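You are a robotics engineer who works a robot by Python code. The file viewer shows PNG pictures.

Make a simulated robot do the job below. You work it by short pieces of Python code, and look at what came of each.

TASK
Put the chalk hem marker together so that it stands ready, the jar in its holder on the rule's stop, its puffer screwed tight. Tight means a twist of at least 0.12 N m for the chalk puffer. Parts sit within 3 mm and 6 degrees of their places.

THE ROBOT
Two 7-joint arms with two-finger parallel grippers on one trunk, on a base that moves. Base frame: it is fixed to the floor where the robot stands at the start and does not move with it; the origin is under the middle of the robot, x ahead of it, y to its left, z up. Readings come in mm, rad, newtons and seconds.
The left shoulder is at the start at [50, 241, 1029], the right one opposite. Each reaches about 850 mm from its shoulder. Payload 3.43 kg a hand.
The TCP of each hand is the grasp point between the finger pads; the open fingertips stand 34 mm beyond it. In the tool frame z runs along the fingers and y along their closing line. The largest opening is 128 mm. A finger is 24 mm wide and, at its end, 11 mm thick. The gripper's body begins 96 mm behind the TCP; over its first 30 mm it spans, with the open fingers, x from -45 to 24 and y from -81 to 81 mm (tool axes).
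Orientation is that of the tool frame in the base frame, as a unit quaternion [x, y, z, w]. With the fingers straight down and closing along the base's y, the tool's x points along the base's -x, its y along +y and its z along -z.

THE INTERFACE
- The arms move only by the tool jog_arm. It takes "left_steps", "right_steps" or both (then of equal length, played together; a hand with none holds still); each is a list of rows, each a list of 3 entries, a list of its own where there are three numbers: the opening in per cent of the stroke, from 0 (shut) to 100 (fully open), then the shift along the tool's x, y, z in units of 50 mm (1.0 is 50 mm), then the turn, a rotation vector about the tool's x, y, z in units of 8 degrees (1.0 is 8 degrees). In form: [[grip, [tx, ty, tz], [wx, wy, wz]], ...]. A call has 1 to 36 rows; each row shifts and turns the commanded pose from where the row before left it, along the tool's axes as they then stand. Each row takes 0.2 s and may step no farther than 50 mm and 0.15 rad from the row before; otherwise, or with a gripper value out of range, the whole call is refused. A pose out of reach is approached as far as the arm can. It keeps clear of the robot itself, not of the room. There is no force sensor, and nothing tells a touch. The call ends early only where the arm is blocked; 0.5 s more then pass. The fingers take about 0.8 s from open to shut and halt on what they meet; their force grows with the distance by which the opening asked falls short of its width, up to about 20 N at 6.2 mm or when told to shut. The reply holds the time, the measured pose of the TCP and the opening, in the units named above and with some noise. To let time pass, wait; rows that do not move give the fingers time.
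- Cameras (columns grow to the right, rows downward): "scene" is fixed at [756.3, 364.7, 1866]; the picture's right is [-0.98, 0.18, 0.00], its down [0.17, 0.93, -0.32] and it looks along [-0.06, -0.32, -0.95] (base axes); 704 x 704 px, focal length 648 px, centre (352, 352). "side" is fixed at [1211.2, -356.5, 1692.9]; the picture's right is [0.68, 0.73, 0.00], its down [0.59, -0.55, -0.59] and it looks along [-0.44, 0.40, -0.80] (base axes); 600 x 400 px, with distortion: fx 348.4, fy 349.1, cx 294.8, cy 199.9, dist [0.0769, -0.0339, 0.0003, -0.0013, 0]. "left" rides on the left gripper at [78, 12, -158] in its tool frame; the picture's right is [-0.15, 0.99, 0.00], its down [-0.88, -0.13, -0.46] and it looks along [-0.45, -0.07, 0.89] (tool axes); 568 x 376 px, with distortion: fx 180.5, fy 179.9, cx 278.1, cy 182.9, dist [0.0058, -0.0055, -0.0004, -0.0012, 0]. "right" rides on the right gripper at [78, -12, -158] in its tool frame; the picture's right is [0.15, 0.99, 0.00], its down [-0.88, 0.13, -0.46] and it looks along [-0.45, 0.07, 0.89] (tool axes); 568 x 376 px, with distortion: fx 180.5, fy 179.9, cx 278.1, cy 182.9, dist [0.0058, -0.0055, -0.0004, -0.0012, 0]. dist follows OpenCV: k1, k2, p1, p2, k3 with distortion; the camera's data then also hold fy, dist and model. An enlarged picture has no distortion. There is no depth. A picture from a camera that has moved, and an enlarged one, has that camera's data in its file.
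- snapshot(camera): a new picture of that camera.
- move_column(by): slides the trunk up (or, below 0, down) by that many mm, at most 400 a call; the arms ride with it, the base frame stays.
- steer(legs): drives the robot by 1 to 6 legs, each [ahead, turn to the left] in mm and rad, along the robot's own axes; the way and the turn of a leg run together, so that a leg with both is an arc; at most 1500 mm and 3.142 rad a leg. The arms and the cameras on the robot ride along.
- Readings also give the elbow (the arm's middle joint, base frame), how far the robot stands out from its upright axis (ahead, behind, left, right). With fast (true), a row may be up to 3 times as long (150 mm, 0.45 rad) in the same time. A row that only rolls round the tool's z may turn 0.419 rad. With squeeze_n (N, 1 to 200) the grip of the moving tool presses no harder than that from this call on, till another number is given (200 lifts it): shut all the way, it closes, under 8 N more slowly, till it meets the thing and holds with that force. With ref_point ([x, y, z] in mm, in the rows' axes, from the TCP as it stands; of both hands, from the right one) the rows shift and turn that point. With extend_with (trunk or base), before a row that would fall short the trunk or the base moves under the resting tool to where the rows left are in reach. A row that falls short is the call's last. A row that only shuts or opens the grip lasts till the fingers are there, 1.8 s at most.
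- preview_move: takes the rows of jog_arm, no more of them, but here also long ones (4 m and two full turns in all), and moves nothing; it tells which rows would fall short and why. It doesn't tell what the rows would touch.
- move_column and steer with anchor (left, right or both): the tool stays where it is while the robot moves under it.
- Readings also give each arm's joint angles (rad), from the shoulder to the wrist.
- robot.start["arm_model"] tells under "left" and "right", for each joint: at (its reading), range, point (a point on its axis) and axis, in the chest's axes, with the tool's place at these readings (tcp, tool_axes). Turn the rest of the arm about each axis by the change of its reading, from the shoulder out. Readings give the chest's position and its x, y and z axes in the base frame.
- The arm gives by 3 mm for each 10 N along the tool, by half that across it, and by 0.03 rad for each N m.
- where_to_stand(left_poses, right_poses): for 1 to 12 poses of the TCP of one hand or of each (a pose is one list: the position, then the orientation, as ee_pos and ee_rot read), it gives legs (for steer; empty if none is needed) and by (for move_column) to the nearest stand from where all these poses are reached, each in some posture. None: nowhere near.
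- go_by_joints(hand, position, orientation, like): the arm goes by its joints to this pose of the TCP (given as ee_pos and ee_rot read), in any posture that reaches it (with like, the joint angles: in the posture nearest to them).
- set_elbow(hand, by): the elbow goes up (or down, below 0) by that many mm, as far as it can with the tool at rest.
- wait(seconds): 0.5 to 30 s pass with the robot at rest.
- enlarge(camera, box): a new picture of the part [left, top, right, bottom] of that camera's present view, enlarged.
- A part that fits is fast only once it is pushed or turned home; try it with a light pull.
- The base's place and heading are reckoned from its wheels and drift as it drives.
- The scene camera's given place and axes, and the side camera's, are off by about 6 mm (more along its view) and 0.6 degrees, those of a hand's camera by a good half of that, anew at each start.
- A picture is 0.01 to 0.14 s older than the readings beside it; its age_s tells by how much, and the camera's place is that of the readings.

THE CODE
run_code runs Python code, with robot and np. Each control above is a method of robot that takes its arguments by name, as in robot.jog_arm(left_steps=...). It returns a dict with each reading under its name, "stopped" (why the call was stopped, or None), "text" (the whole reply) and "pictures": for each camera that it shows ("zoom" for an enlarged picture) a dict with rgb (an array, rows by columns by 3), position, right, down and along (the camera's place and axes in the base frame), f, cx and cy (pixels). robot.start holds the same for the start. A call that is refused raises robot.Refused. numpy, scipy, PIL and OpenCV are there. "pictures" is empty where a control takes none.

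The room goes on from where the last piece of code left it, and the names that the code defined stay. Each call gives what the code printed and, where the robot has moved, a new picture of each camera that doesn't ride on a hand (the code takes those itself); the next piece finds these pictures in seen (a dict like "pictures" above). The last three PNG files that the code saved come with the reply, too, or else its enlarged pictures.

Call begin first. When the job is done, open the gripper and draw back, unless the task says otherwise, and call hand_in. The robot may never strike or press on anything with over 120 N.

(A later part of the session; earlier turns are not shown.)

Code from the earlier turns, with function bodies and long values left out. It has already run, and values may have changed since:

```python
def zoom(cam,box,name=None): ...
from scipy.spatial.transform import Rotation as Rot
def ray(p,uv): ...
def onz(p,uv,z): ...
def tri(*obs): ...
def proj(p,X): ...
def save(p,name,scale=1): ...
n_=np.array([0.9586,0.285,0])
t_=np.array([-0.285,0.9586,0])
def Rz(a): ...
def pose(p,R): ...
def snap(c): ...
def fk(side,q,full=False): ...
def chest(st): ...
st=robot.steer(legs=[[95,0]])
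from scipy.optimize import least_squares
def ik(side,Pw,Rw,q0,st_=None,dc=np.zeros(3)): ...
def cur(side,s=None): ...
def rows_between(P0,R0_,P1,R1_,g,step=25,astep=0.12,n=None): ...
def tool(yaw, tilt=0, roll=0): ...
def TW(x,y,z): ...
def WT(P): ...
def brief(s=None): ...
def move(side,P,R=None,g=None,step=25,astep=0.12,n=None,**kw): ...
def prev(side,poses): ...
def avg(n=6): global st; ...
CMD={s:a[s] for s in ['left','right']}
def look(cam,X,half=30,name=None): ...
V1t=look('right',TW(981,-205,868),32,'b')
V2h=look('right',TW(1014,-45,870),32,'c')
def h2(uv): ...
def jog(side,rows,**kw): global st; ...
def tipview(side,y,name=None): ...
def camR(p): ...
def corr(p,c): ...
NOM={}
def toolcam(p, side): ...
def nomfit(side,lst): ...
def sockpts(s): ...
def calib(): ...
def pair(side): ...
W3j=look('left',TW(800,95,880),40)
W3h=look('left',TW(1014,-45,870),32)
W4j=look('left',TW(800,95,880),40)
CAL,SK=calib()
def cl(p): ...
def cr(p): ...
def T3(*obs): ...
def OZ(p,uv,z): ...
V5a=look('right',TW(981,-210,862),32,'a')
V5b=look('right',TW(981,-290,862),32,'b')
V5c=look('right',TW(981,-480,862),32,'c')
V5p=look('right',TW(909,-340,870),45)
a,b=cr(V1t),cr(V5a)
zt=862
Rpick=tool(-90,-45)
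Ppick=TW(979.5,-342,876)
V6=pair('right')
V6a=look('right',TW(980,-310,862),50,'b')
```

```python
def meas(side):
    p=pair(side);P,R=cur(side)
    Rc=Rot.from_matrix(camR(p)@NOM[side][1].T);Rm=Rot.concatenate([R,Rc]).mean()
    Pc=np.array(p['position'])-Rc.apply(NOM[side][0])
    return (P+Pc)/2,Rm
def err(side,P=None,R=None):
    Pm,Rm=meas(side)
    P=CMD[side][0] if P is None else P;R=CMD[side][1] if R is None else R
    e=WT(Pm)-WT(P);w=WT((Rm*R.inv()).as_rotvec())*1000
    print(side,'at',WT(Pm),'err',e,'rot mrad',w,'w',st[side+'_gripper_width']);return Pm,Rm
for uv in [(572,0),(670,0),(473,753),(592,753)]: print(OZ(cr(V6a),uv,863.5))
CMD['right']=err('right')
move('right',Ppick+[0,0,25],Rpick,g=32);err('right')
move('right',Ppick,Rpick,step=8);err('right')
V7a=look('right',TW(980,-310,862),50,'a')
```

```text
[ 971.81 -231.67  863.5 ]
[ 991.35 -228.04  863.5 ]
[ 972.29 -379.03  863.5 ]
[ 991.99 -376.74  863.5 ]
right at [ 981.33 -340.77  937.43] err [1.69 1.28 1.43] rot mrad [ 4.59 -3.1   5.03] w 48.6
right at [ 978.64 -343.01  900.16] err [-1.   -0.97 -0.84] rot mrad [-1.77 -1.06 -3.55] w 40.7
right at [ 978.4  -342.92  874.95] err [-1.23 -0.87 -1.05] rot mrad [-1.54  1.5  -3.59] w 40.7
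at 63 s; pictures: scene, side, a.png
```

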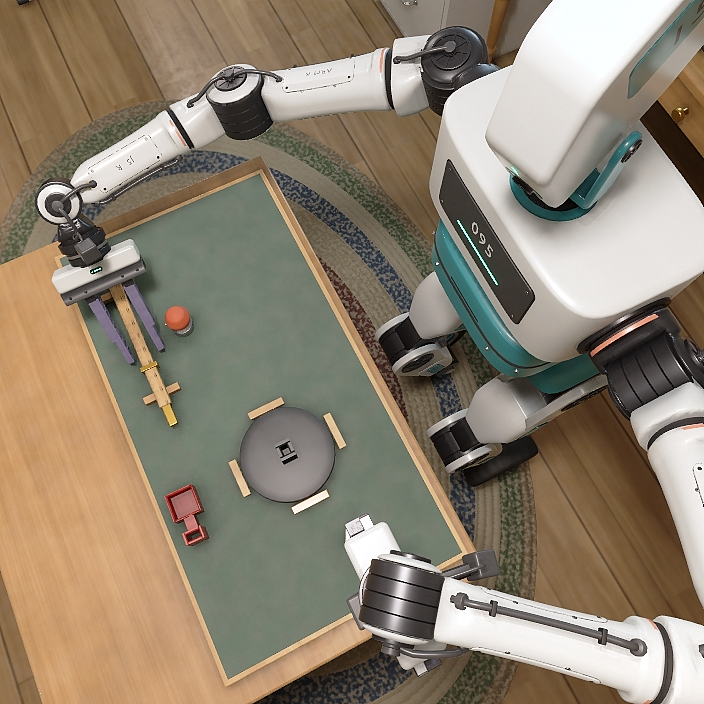

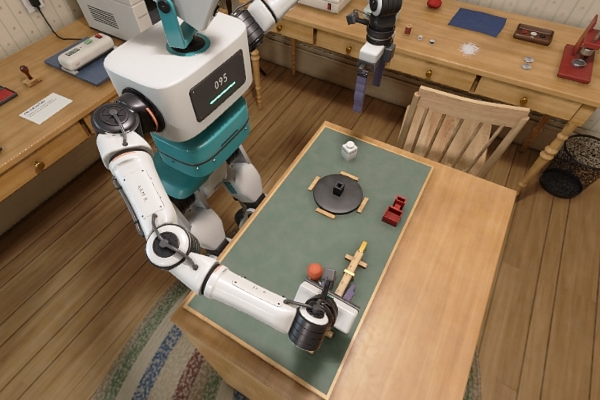

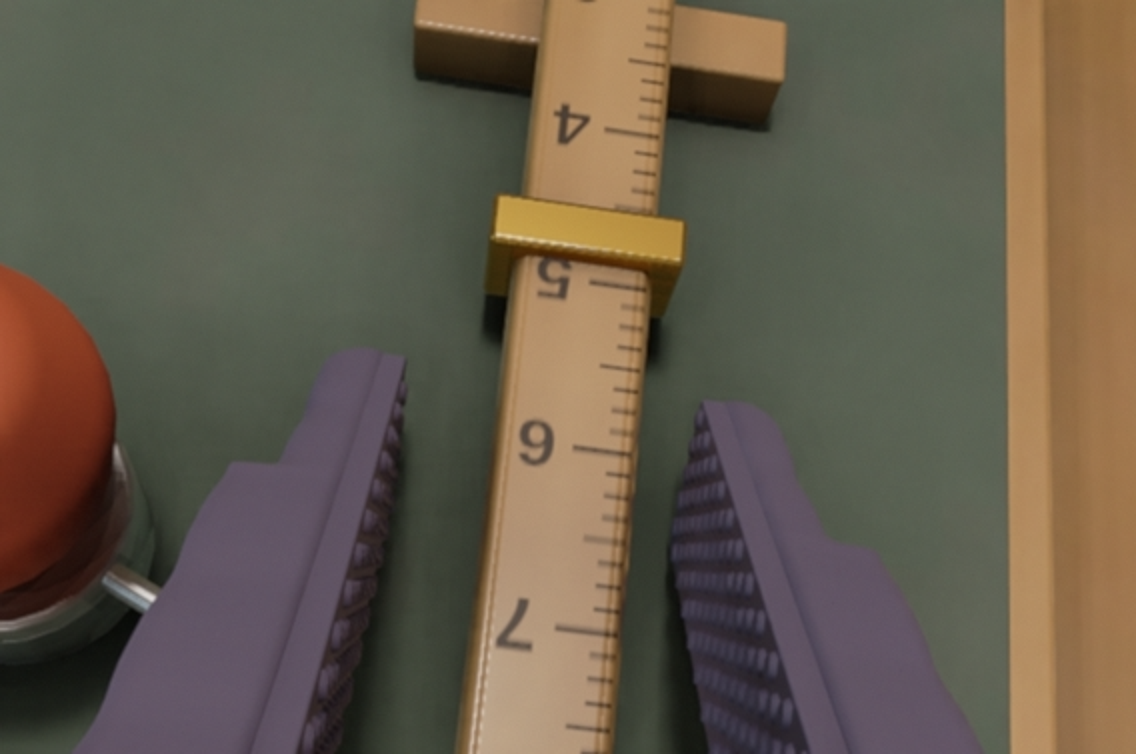

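```python
def tc(p,side): return corr(toolcam(p,side),CAL[side])
Pm,Rm=meas('right')
def onplane(p,uv,P0,nrm):
    o,d=ray(p,h2(uv));return o+d*((P0-o)@nrm)/(d@nrm)
q=tc(V7a,'right');up=Rm.inv().apply([0,0,1]);P0=up*(863-Pm[2])
E=[onplane(q,uv,P0,up) for uv in [(545,0),(675,0),(457,753),(612,753)]];print(np.array(E))
dy=np.mean([e[1] for e in E]);print(dy)
P,R=CMD['right'];move('right',P+R.apply([0,dy,0])+[0,0,0.5],R)
move('right',CMD['right'][0],g=0);err('right');G1=meas('right')
move('right',CMD['right'][0]+[0,0,40],step=8);err('right')
V8=snap('right');save(V8,'a',2)
P,R=cur('right');V8a=look('right',P+TW(0,140,-16),32,'b')
```

```text
[[ 57.67  -8.25  74.37]
 [ 60.42  11.58  77.07]
 [-24.6   -7.3   -7.64]
 [-22.86  12.29  -5.95]]
2.079140063809818
right at [ 980.99 -343.92  876.47] err [-0.73 -1.87 -0.03] rot mrad [-4.03  0.58 -4.53] w 19.2
right at [ 979.89 -343.51  916.42] err [-1.83 -1.46 -0.08] rot mrad [-3.24 -0.53 -4.32] w 19.2
at 66 s; pictures: scene, side, a.png, b.png
```

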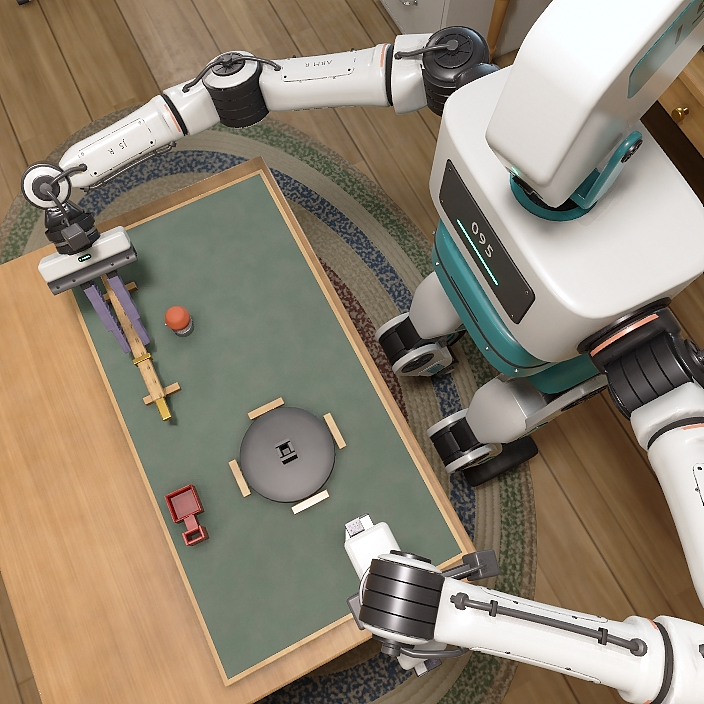

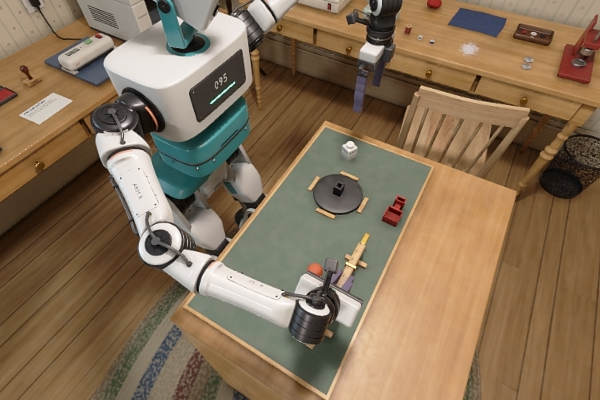

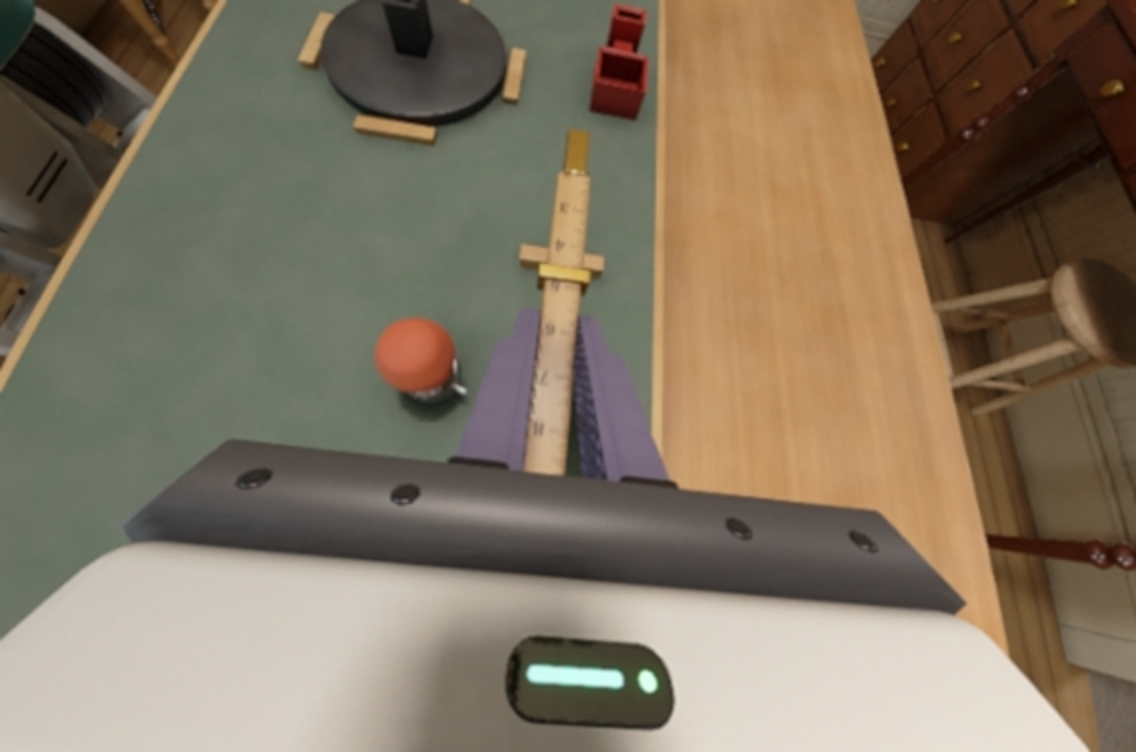

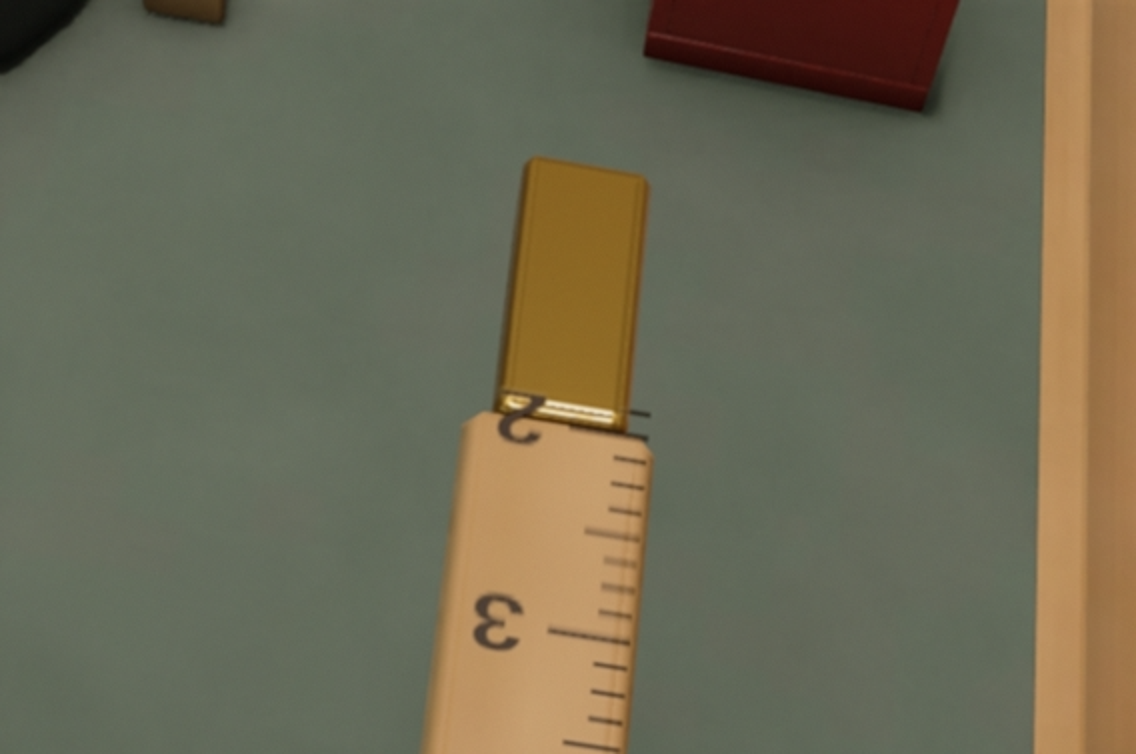

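```python
tipT=G1[1].inv().apply(TW(WT(G1[0])[0],-185.5,859.5)-G1[0]);axT=G1[1].inv().apply(t_);tipT[1]=0;axT[1]=0;print(tipT,axT*1000)
Rins=tool(0.12,45)
move('right',TW(950,-320,1080),Rpick)
move('right',TW(840,-170,1110),Rins,astep=0.1);brief()
Pt=TW(839.8,-64.6,889+25)
move('right',Pt-Rins.apply(tipT)+[0,0,25],Rins)
move('right',Pt-Rins.apply(tipT),Rins);err('right');brief()
V9a=look('right',TW(840,-65,900),32,'a')
```

```text
[100.49   0.   123.58] [709.99   0.   704.29]
left [ 800.74  171.55 1060.5 ] w 128.1 q [2.409, 0.962, -2.196, 1.805, 2.025, -1.567, 0.705]
right [ 840.09 -169.85 1110.7 ] w 19.2 q [1.997, 0.372, -1.546, 2.054, -1.92, 1.63, -1.485]
right at [ 822.47  -64.36 1070.84] err [-1.11  0.27 -1.61] rot mrad [-3.48 -1.61 -4.16] w 19.2
left [ 800.9   171.39 1060.4 ] w 128.1 q [2.409, 0.962, -2.196, 1.805, 2.025, -1.567, 0.705]
right [ 823.24  -64.05 1070.9 ] w 19.2 q [1.955, 0.012, -1.602, 1.847, -1.969, 1.642, -1.323]
at 74 s; pictures: scene, side, a.png
```

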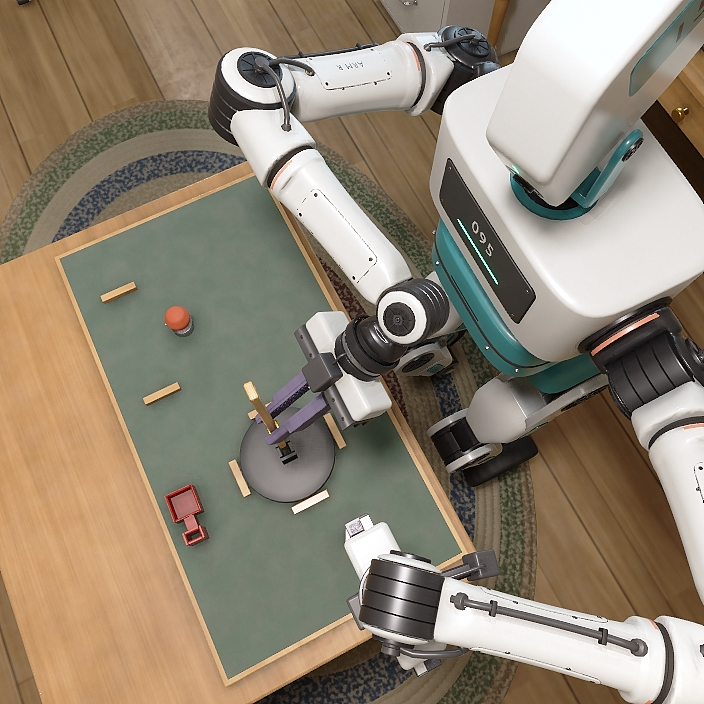

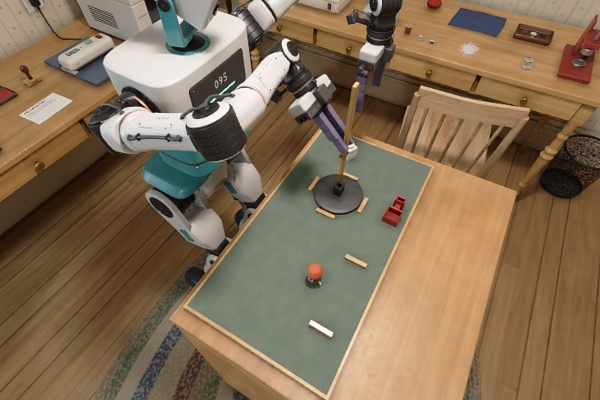

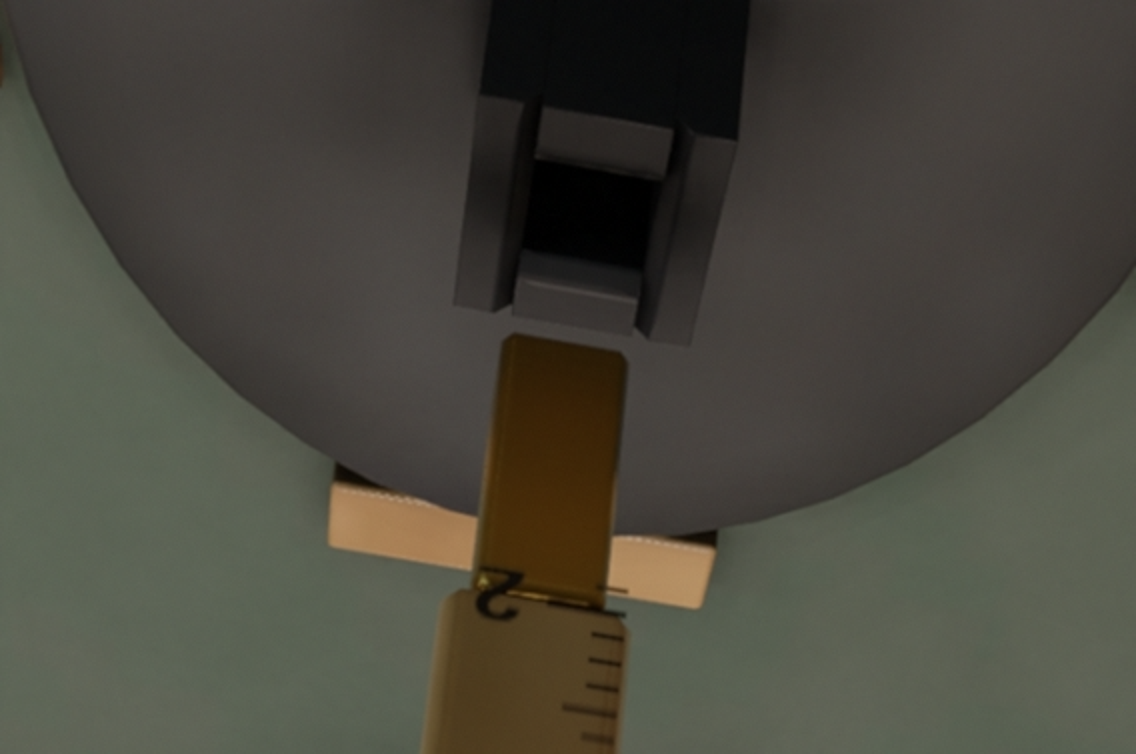

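```python
move('left',TW(850,110,1020),tool(-90,20))
move('left',TW(850,45,965),tool(-90,30));err('left');brief()
Pt=TW(839.8,-64.6,889+8)
CMD['right']=meas('right')
move('right',Pt-Rins.apply(tipT),Rins,step=6);err('right')
W10=snap('left');save(W10,'c',2)
V10a=look('right',TW(840,-65,900),32,'a');W10a=look('left',TW(840,-65,900),32,'b')
```

```text
left at [850.41  44.52 964.64] err [ 0.29 -0.49 -0.36] rot mrad [ 5.09 -2.03  0.12] w 128.1
left [850.73  44.21 965.3 ] w 128.1 q [1.888, 0.932, -1.948, 1.702, 2.168, -1.105, -0.97]
right [ 822.98  -63.87 1070.7 ] w 19.2 q [1.953, 0.012, -1.602, 1.847, -1.969, 1.642, -1.323]
right at [ 826.25  -65.59 1054.35] err [ 2.66 -0.97 -1.1 ] rot mrad [-3.76  1.73  4.21] w 19.2
at 79 s; pictures: scene, side, c.png, a.png, b.png
```

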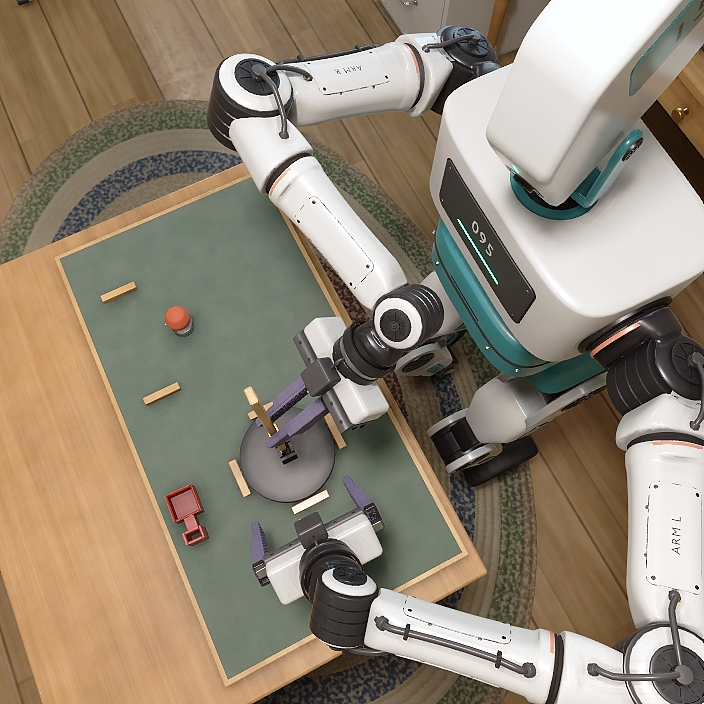

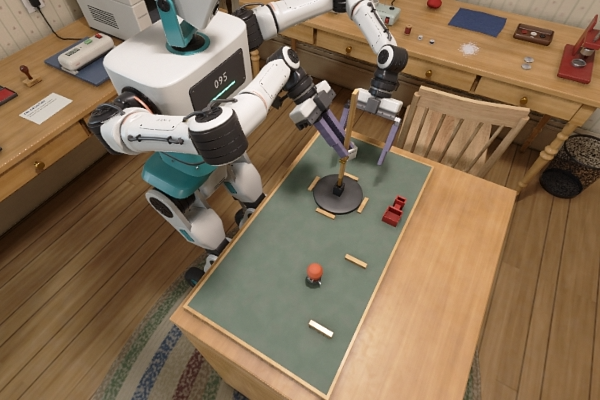

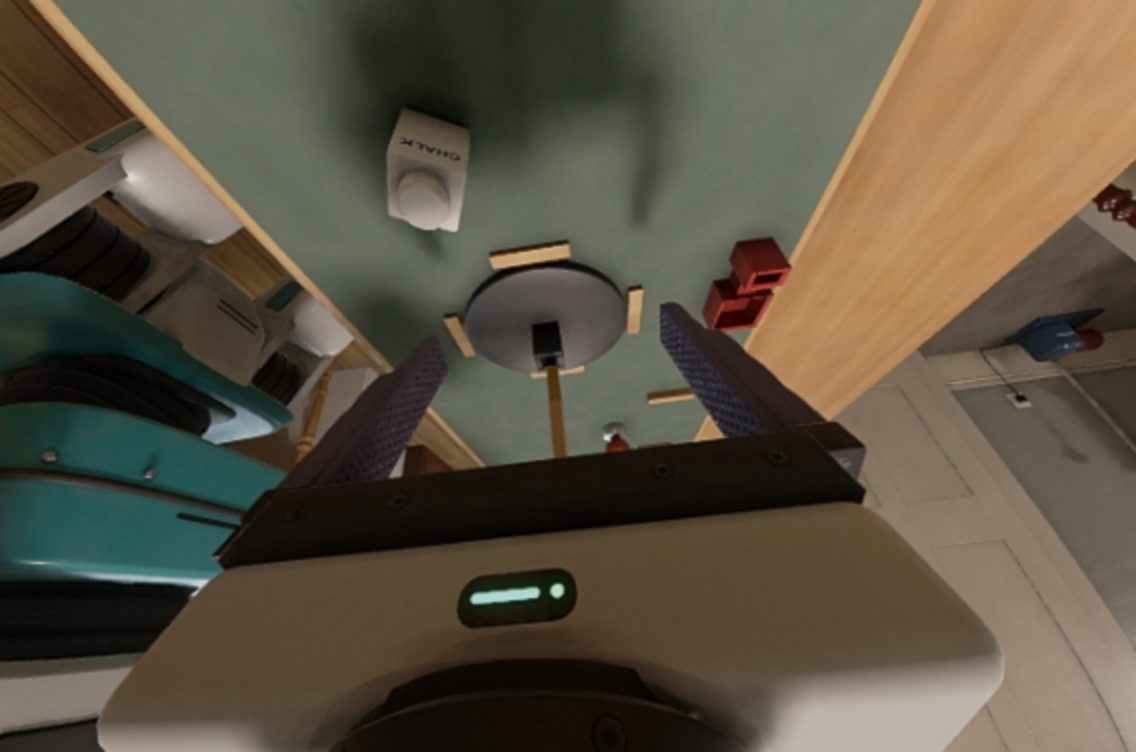

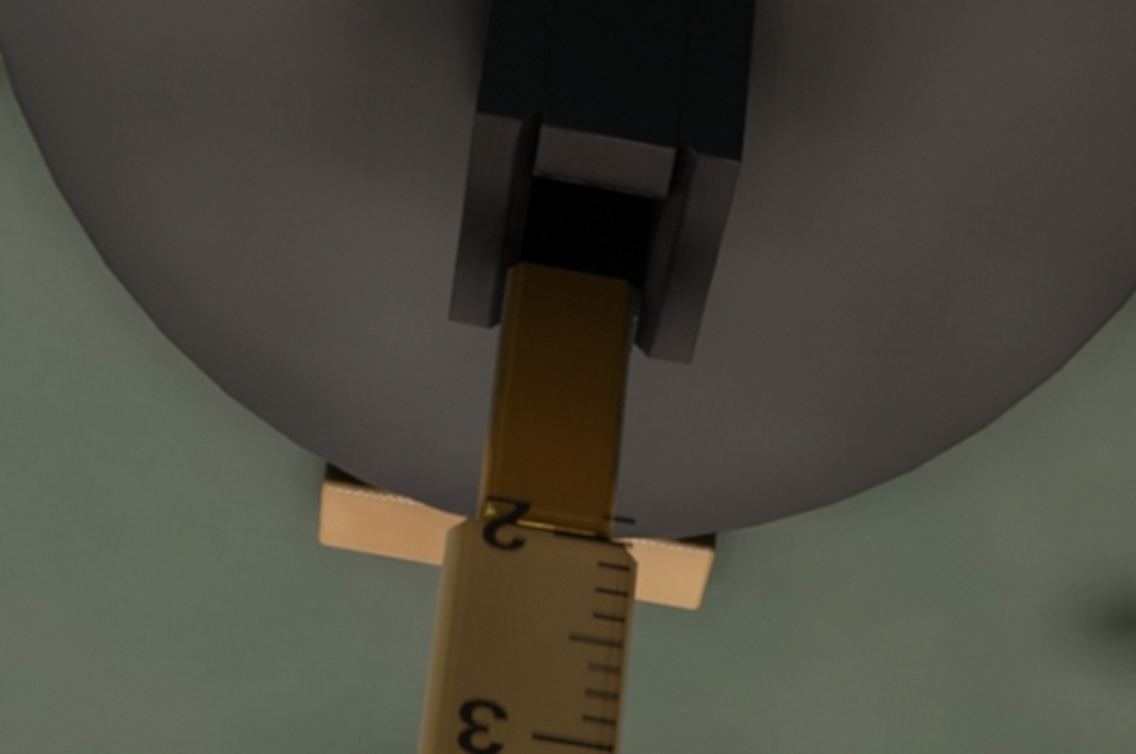

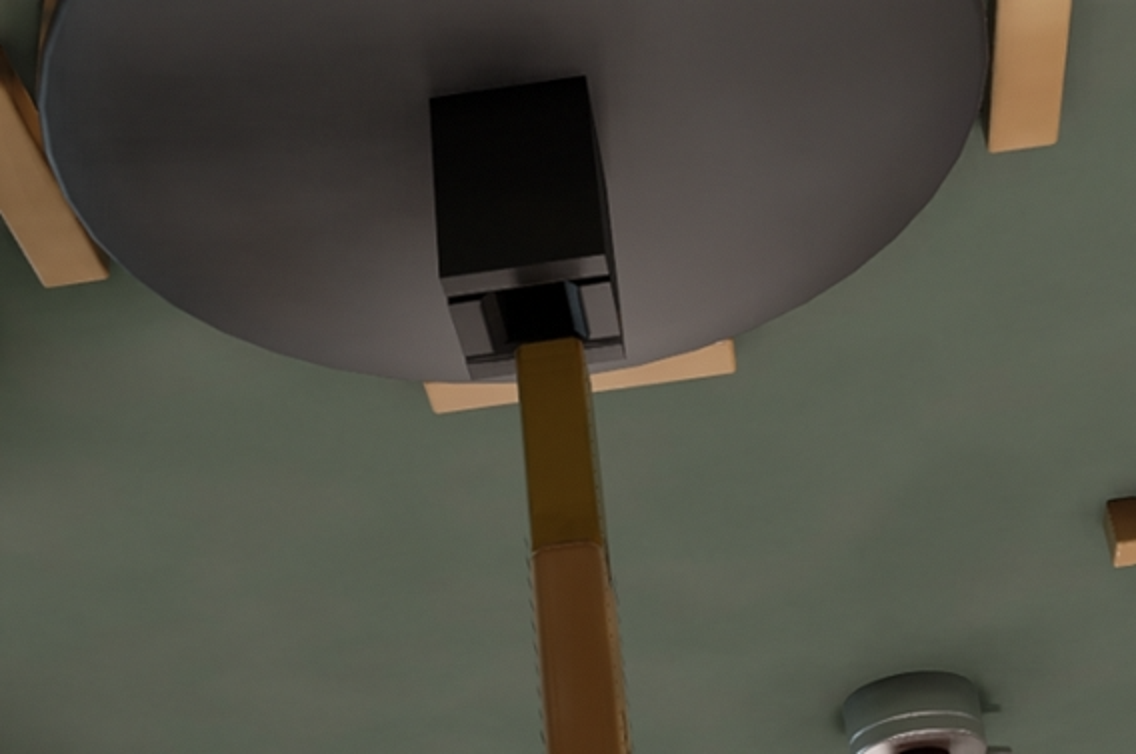

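```python
def register(q,pts,ob):
    # shift/turn the camera slightly so that known points match
    def f(x):
        qq=corr(q,x);return np.r_[np.concatenate([(proj(qq,pts[n])[0]-h2(uv))/0.7 for n,uv in ob.items()]),x[:3]/1.0,x[3:]/2.5]
    s=least_squares(f,np.zeros(6));print('reg',s.x,'rms',np.sqrt(np.mean(s.fun[:-6]**2))*0.7);return corr(q,s.x)
Rtab=Rot.from_matrix(np.stack([n_/np.linalg.norm(n_),t_/np.linalg.norm(t_),[0,0,1]],1))
def fitpose(obs,x0,prior=(20,20,20,60,60,30),R0=None):
    # obs: (cam, local point a, local point b or None, [uv...]); pose: table-frame position + rotvec (mrad)
    x0=np.array(x0,float);R0=R0 or Rot.identity()
    def f(x):
        R=Rtab*Rot.from_rotvec(x[3:]/1000)*R0;P=TW(*x[:3]);res=[]
        for q,a,b,uvs in obs:
            A=proj(q,P+R.apply(a))[0]
            if b is None: res+=list(A-h2(uvs[0]))
            else:
                B=proj(q,P+R.apply(b))[0];d=(B-A)/np.linalg.norm(B-A);nn=np.array([-d[1],d[0]])
                res+=[(h2(uv)-A)@nn for uv in uvs]
        return np.r_[np.array(res)/0.8,(x-x0)/np.array(prior)]
    s=least_squares(f,x0);sd=np.sqrt(np.diag(np.linalg.inv(s.jac.T@s.jac)))
    print('pose',s.x,'sd',sd,'\nres',s.fun[:-6]*0.8);return s.x
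SP=sockpts(SK)
qa=register(cr(V10a),SP,dict(A=(478,112),B=(741,159),C=(692,363),D=(449,319)))
qb=register(cl(W10a),SP,dict(B=(440,278),C=(605,254),D=(626,357),A=(470,380),B0=(430,98),C0=(586,76)))
x=fitpose([(qa,(-4.7,-7,0.3),(-4.7,7,0.3),[(522,262),(628,281)]),(qa,(-4.5,-7,0),(-4.5,-7,30),[(507,275),(477,517)]),(qa,(-4.5,7,0),(-4.5,7,30),[(635,292),(612,537)]),
(qa,(-4,-10,40),(-4,-10,70),[(446,535),(421,753)]),(qa,(-4,10,40),(-4,10,70),[(637,565),(618,753)]),
(qb,(-5,6.7,0.3),(5,6.7,0.3),[(522,344),(577,337)]),(qb,(-5,6.3,0),(-5,6.3,30),[(516,352),(531,540)]),(qb,(-5,9,40),(-5,9,70),[(547,753)]),(qb,(5,-6.3,0),(5,-6.3,30),[(587,352),(606,530)]),(qb,(5,-9,40),(5,-9,70),[(629,753)])],[839.8,-64.6,897,0,0,0])
print(x[:3]-SK[:3])
```

```text
reg [-0.3   0.3  -0.73  0.02 -0.87  0.55] rms 0.5786394086553293
reg [-0.46  0.53 -0.56 -1.   -0.61 -0.91] rms 0.46538227241189445
pose [841.81 -66.36 896.2   -6.84   0.07 -25.79] sd [ 0.12  0.12  0.15  2.64  3.22 10.22] 
res [ 1.19 -0.1  -0.23  0.2   0.29  0.18 -0.39 -1.62  0.57  1.65 -0.61 -0.73  0.26  0.18 -0.24  0.77  0.34  0.56]
[ 2.02 -1.77  7.32]
at 79 s; pictures: none, as the robot has not moved
```

```python
def nudge(side,d=(0,0,0),w=(0,0,0),ref=(0,0,0),**kw):
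    P,R=CMD[side];X=P+R.apply(ref);R2=Rot.from_rotvec(TW(*w)/1000)*R
    return move(side,X+TW(*d)-R2.apply(ref),R2,**kw)
nudge('right',(-2.0,1.8,-4),(6,0,12),tipT,n=3);err('right')
V11a=look('right',TW(840,-65,900),32,'a');W11a=look('left',TW(840,-65,900),32,'b')
```

```text
right at [ 824.08  -64.32 1052.11] err [ 2.49 -0.35  0.67] rot mrad [-1.9  -4.48  2.3 ] w 19.2
at 80 s; pictures: scene, side, a.png, b.png
```

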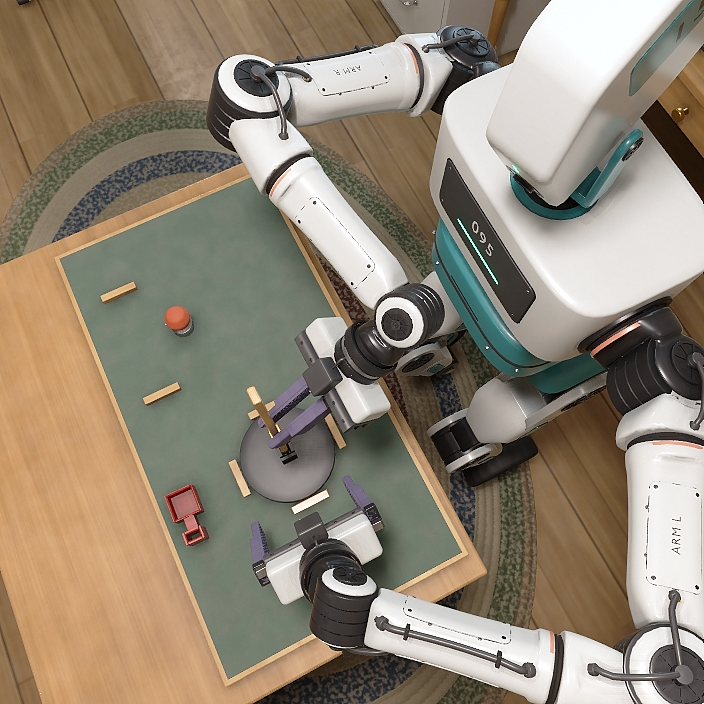

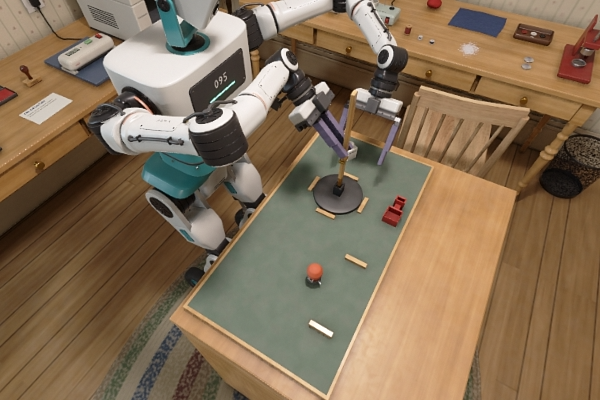

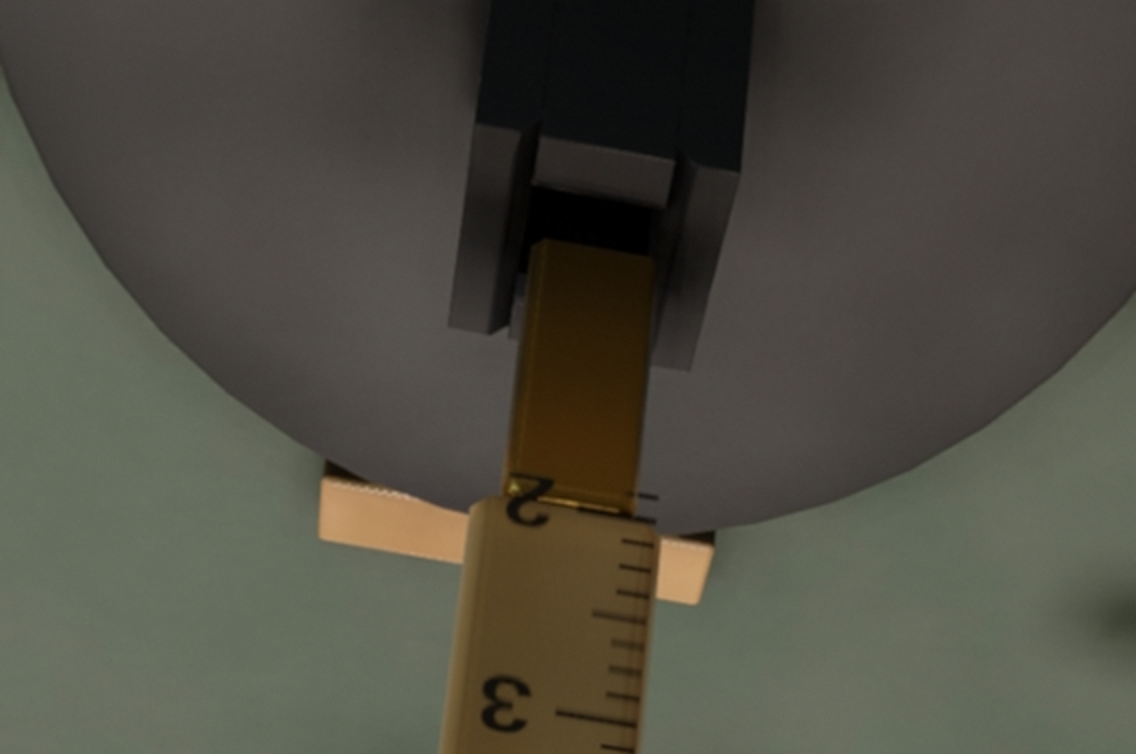

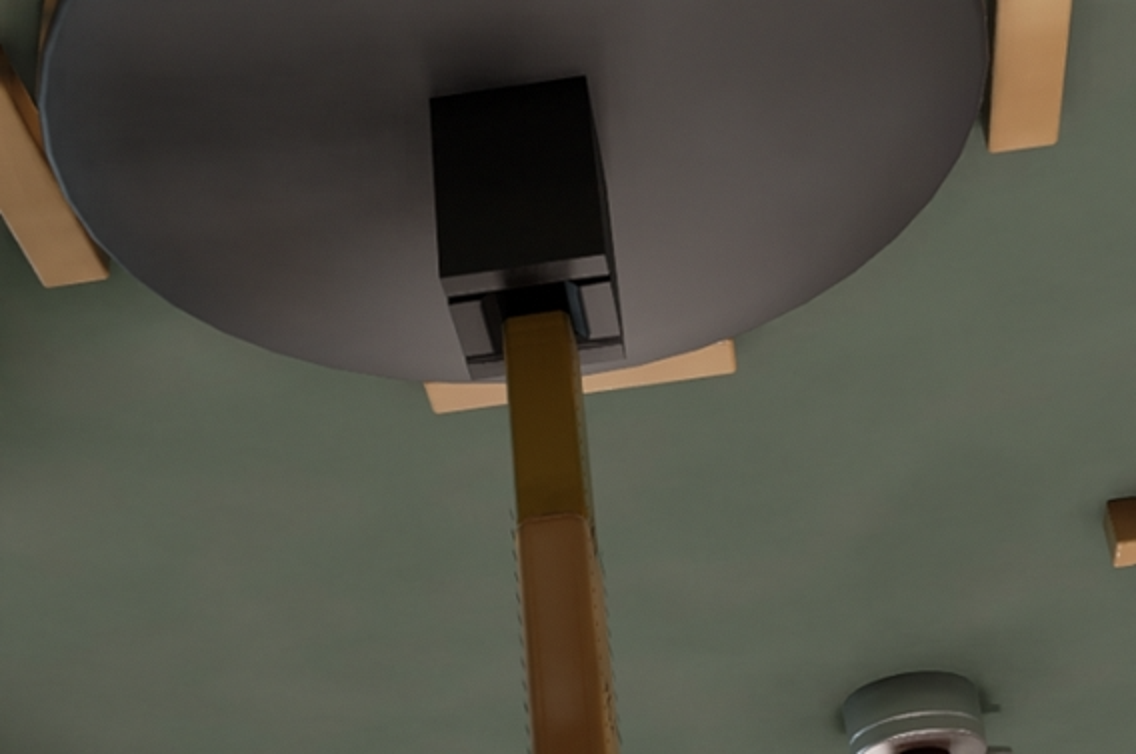

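```python
qa=register(cr(V11a),SP,dict(A=(476,122),B=(740,171),C=(691,371),D=(448,326)))
qb=register(cl(W11a),SP,dict(B=(440,278),C=(605,254),D=(626,357),A=(470,380),B0=(430,98),C0=(586,76)))
x=fitpose([(qa,(-4.7,-7,0.3),(-4.7,7,0.3),[(545,239),(650,257)]),(qa,(-4.5,-7,0),(-4.5,-7,30),[(531,252),(502,493)]),(qa,(-4.5,7,0),(-4.5,7,30),[(656,268),(636,512)]),
(qa,(-4,-10,40),(-4,-10,70),[(469,512),(441,753)]),(qa,(-4,10,40),(-4,10,70),[(659,540),(639,753)]),
(qb,(-5,6.7,0.3),(5,6.7,0.3),[(508,318),(564,311)]),(qb,(-5,6.3,0),(-5,6.3,30),[(502,328),(516,510)]),(qb,(-5,9,40),(-5,9,70),[(533,753)]),(qb,(5,-6.3,0),(5,-6.3,30),[(574,332),(593,505)]),(qb,(5,-9,40),(5,-9,70),[(618,753)])],[839.8,-64.6,893,0,0,0])
d=x[:3]-SK[:3];print(d)
if np.abs(d[:2]).max()<1.2:
    nudge('right',(-d[0]*0.7,-d[1]*0.7,-2),(0,0,0),tipT,n=1);err('right')
    nudge('right',(0,0,-8),n=4);err('right')
    nudge('right',(0,0,-8),n=4);err('right')
V12a=look('right',TW(840,-65,900),32,'a');W12a=look('left',TW(840,-65,900),32,'b')
```

```text
reg [-0.18 -0.88 -0.74  2.15 -0.56  0.17] rms 0.4214994792648977
reg [-0.45  0.55 -0.56 -1.07 -0.58 -0.88] rms 0.46497542438590783
pose [840.31 -64.28 892.7   -1.01   0.4  -17.24] sd [ 0.12  0.12  0.15  2.54  3.04 10.27] 
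res [ 1.4  -0.32 -0.86 -0.7   1.25 -0.2  -0.34 -1.34  1.17  1.72 -0.72 -0.62  0.27  0.19 -0.06  1.04  0.13  0.44]
[0.52 0.31 3.82]
right at [ 824.36  -64.06 1049.89] err [3.13 0.14 0.45] rot mrad [-2.54 -2.65  1.97] w 19.2
right at [ 822.7   -63.55 1041.25] err [ 1.47  0.64 -0.19] rot mrad [-7.62 -2.21 -0.55] w 19.2
right at [ 822.93  -65.1  1033.9 ] err [ 1.71 -0.91  0.46] rot mrad [-3.93 -1.1   1.57] w 19.2
at 83 s; pictures: scene, side, a.png, b.png
```

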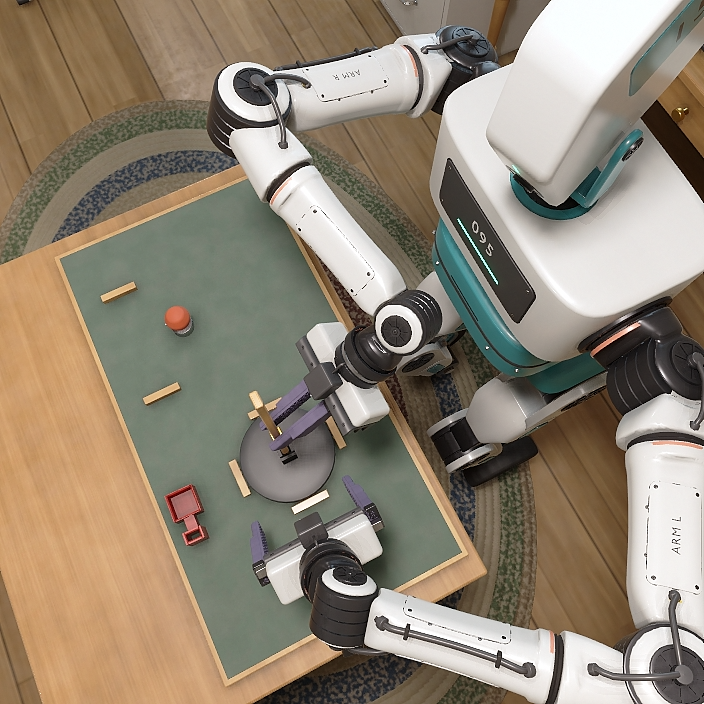

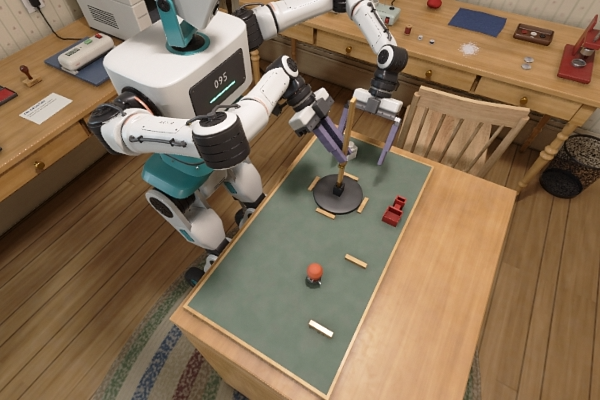

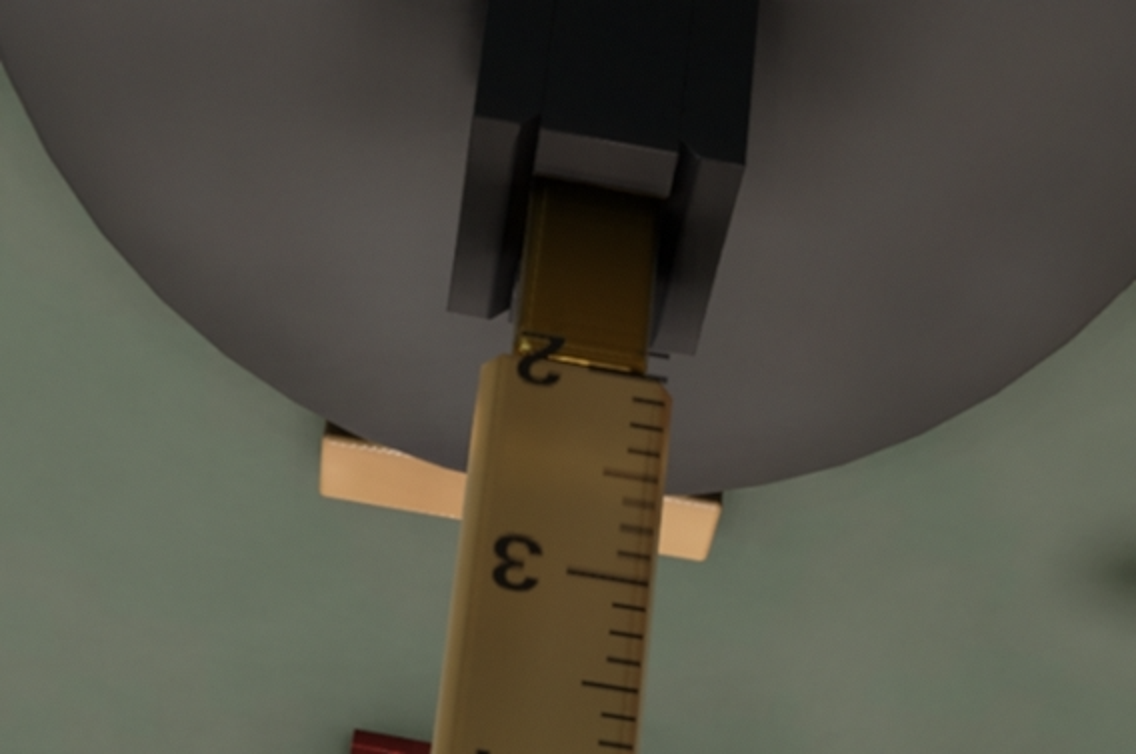

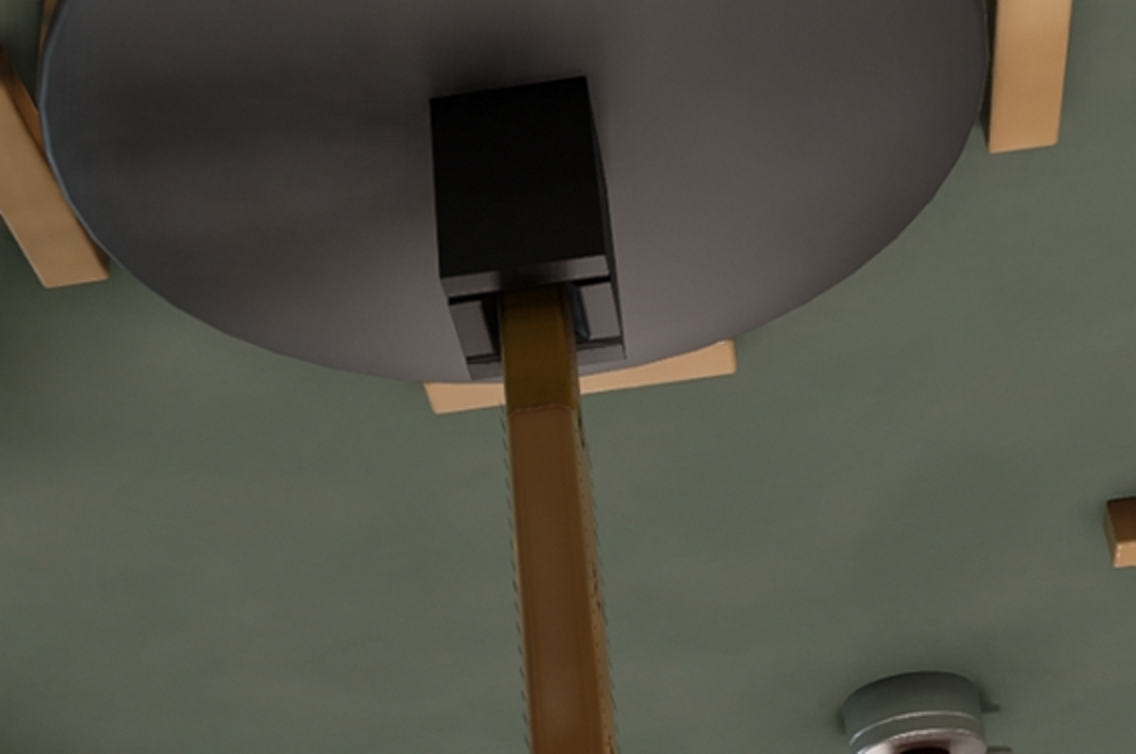

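```python
for dz in [8,7,3,2,2,2]:
    nudge('right',(0,0,-dz),n=max(1,dz//2));err('right')
V13a=look('right',TW(840,-65,900),32,'a');W13a=look('left',TW(840,-65,900),32,'b')
P,R=cur('right');V13b=look('right',P+R.apply([10,0,30]),40,'c')
```

```text
right at [ 822.98  -64.58 1026.65] err [ 1.76 -0.39  1.21] rot mrad [-4.18 -2.02  1.61] w 19.2
right at [ 822.76  -64.36 1019.39] err [ 1.53 -0.16  0.95] rot mrad [-3.65 -2.12 -0.06] w 19.2
right at [ 823.34  -64.2  1017.06] err [ 2.11 -0.01  1.62] rot mrad [-5.85 -1.81 -0.76] w 19.2
right at [ 822.76  -64.19 1014.65] err [1.53 0.   1.21] rot mrad [-4.63 -5.45  0.67] w 19.2
right at [ 822.28  -63.53 1014.83] err [1.05 0.66 3.39] rot mrad [-9.74 -7.91 -2.37] w 19.2
right at [ 822.3   -63.73 1014.83] err [1.07 0.46 5.39] rot mrad [-7.9  -7.35 -1.5 ] w 19.2
at 87 s; pictures: scene, side, a.png, b.png, c.png
```

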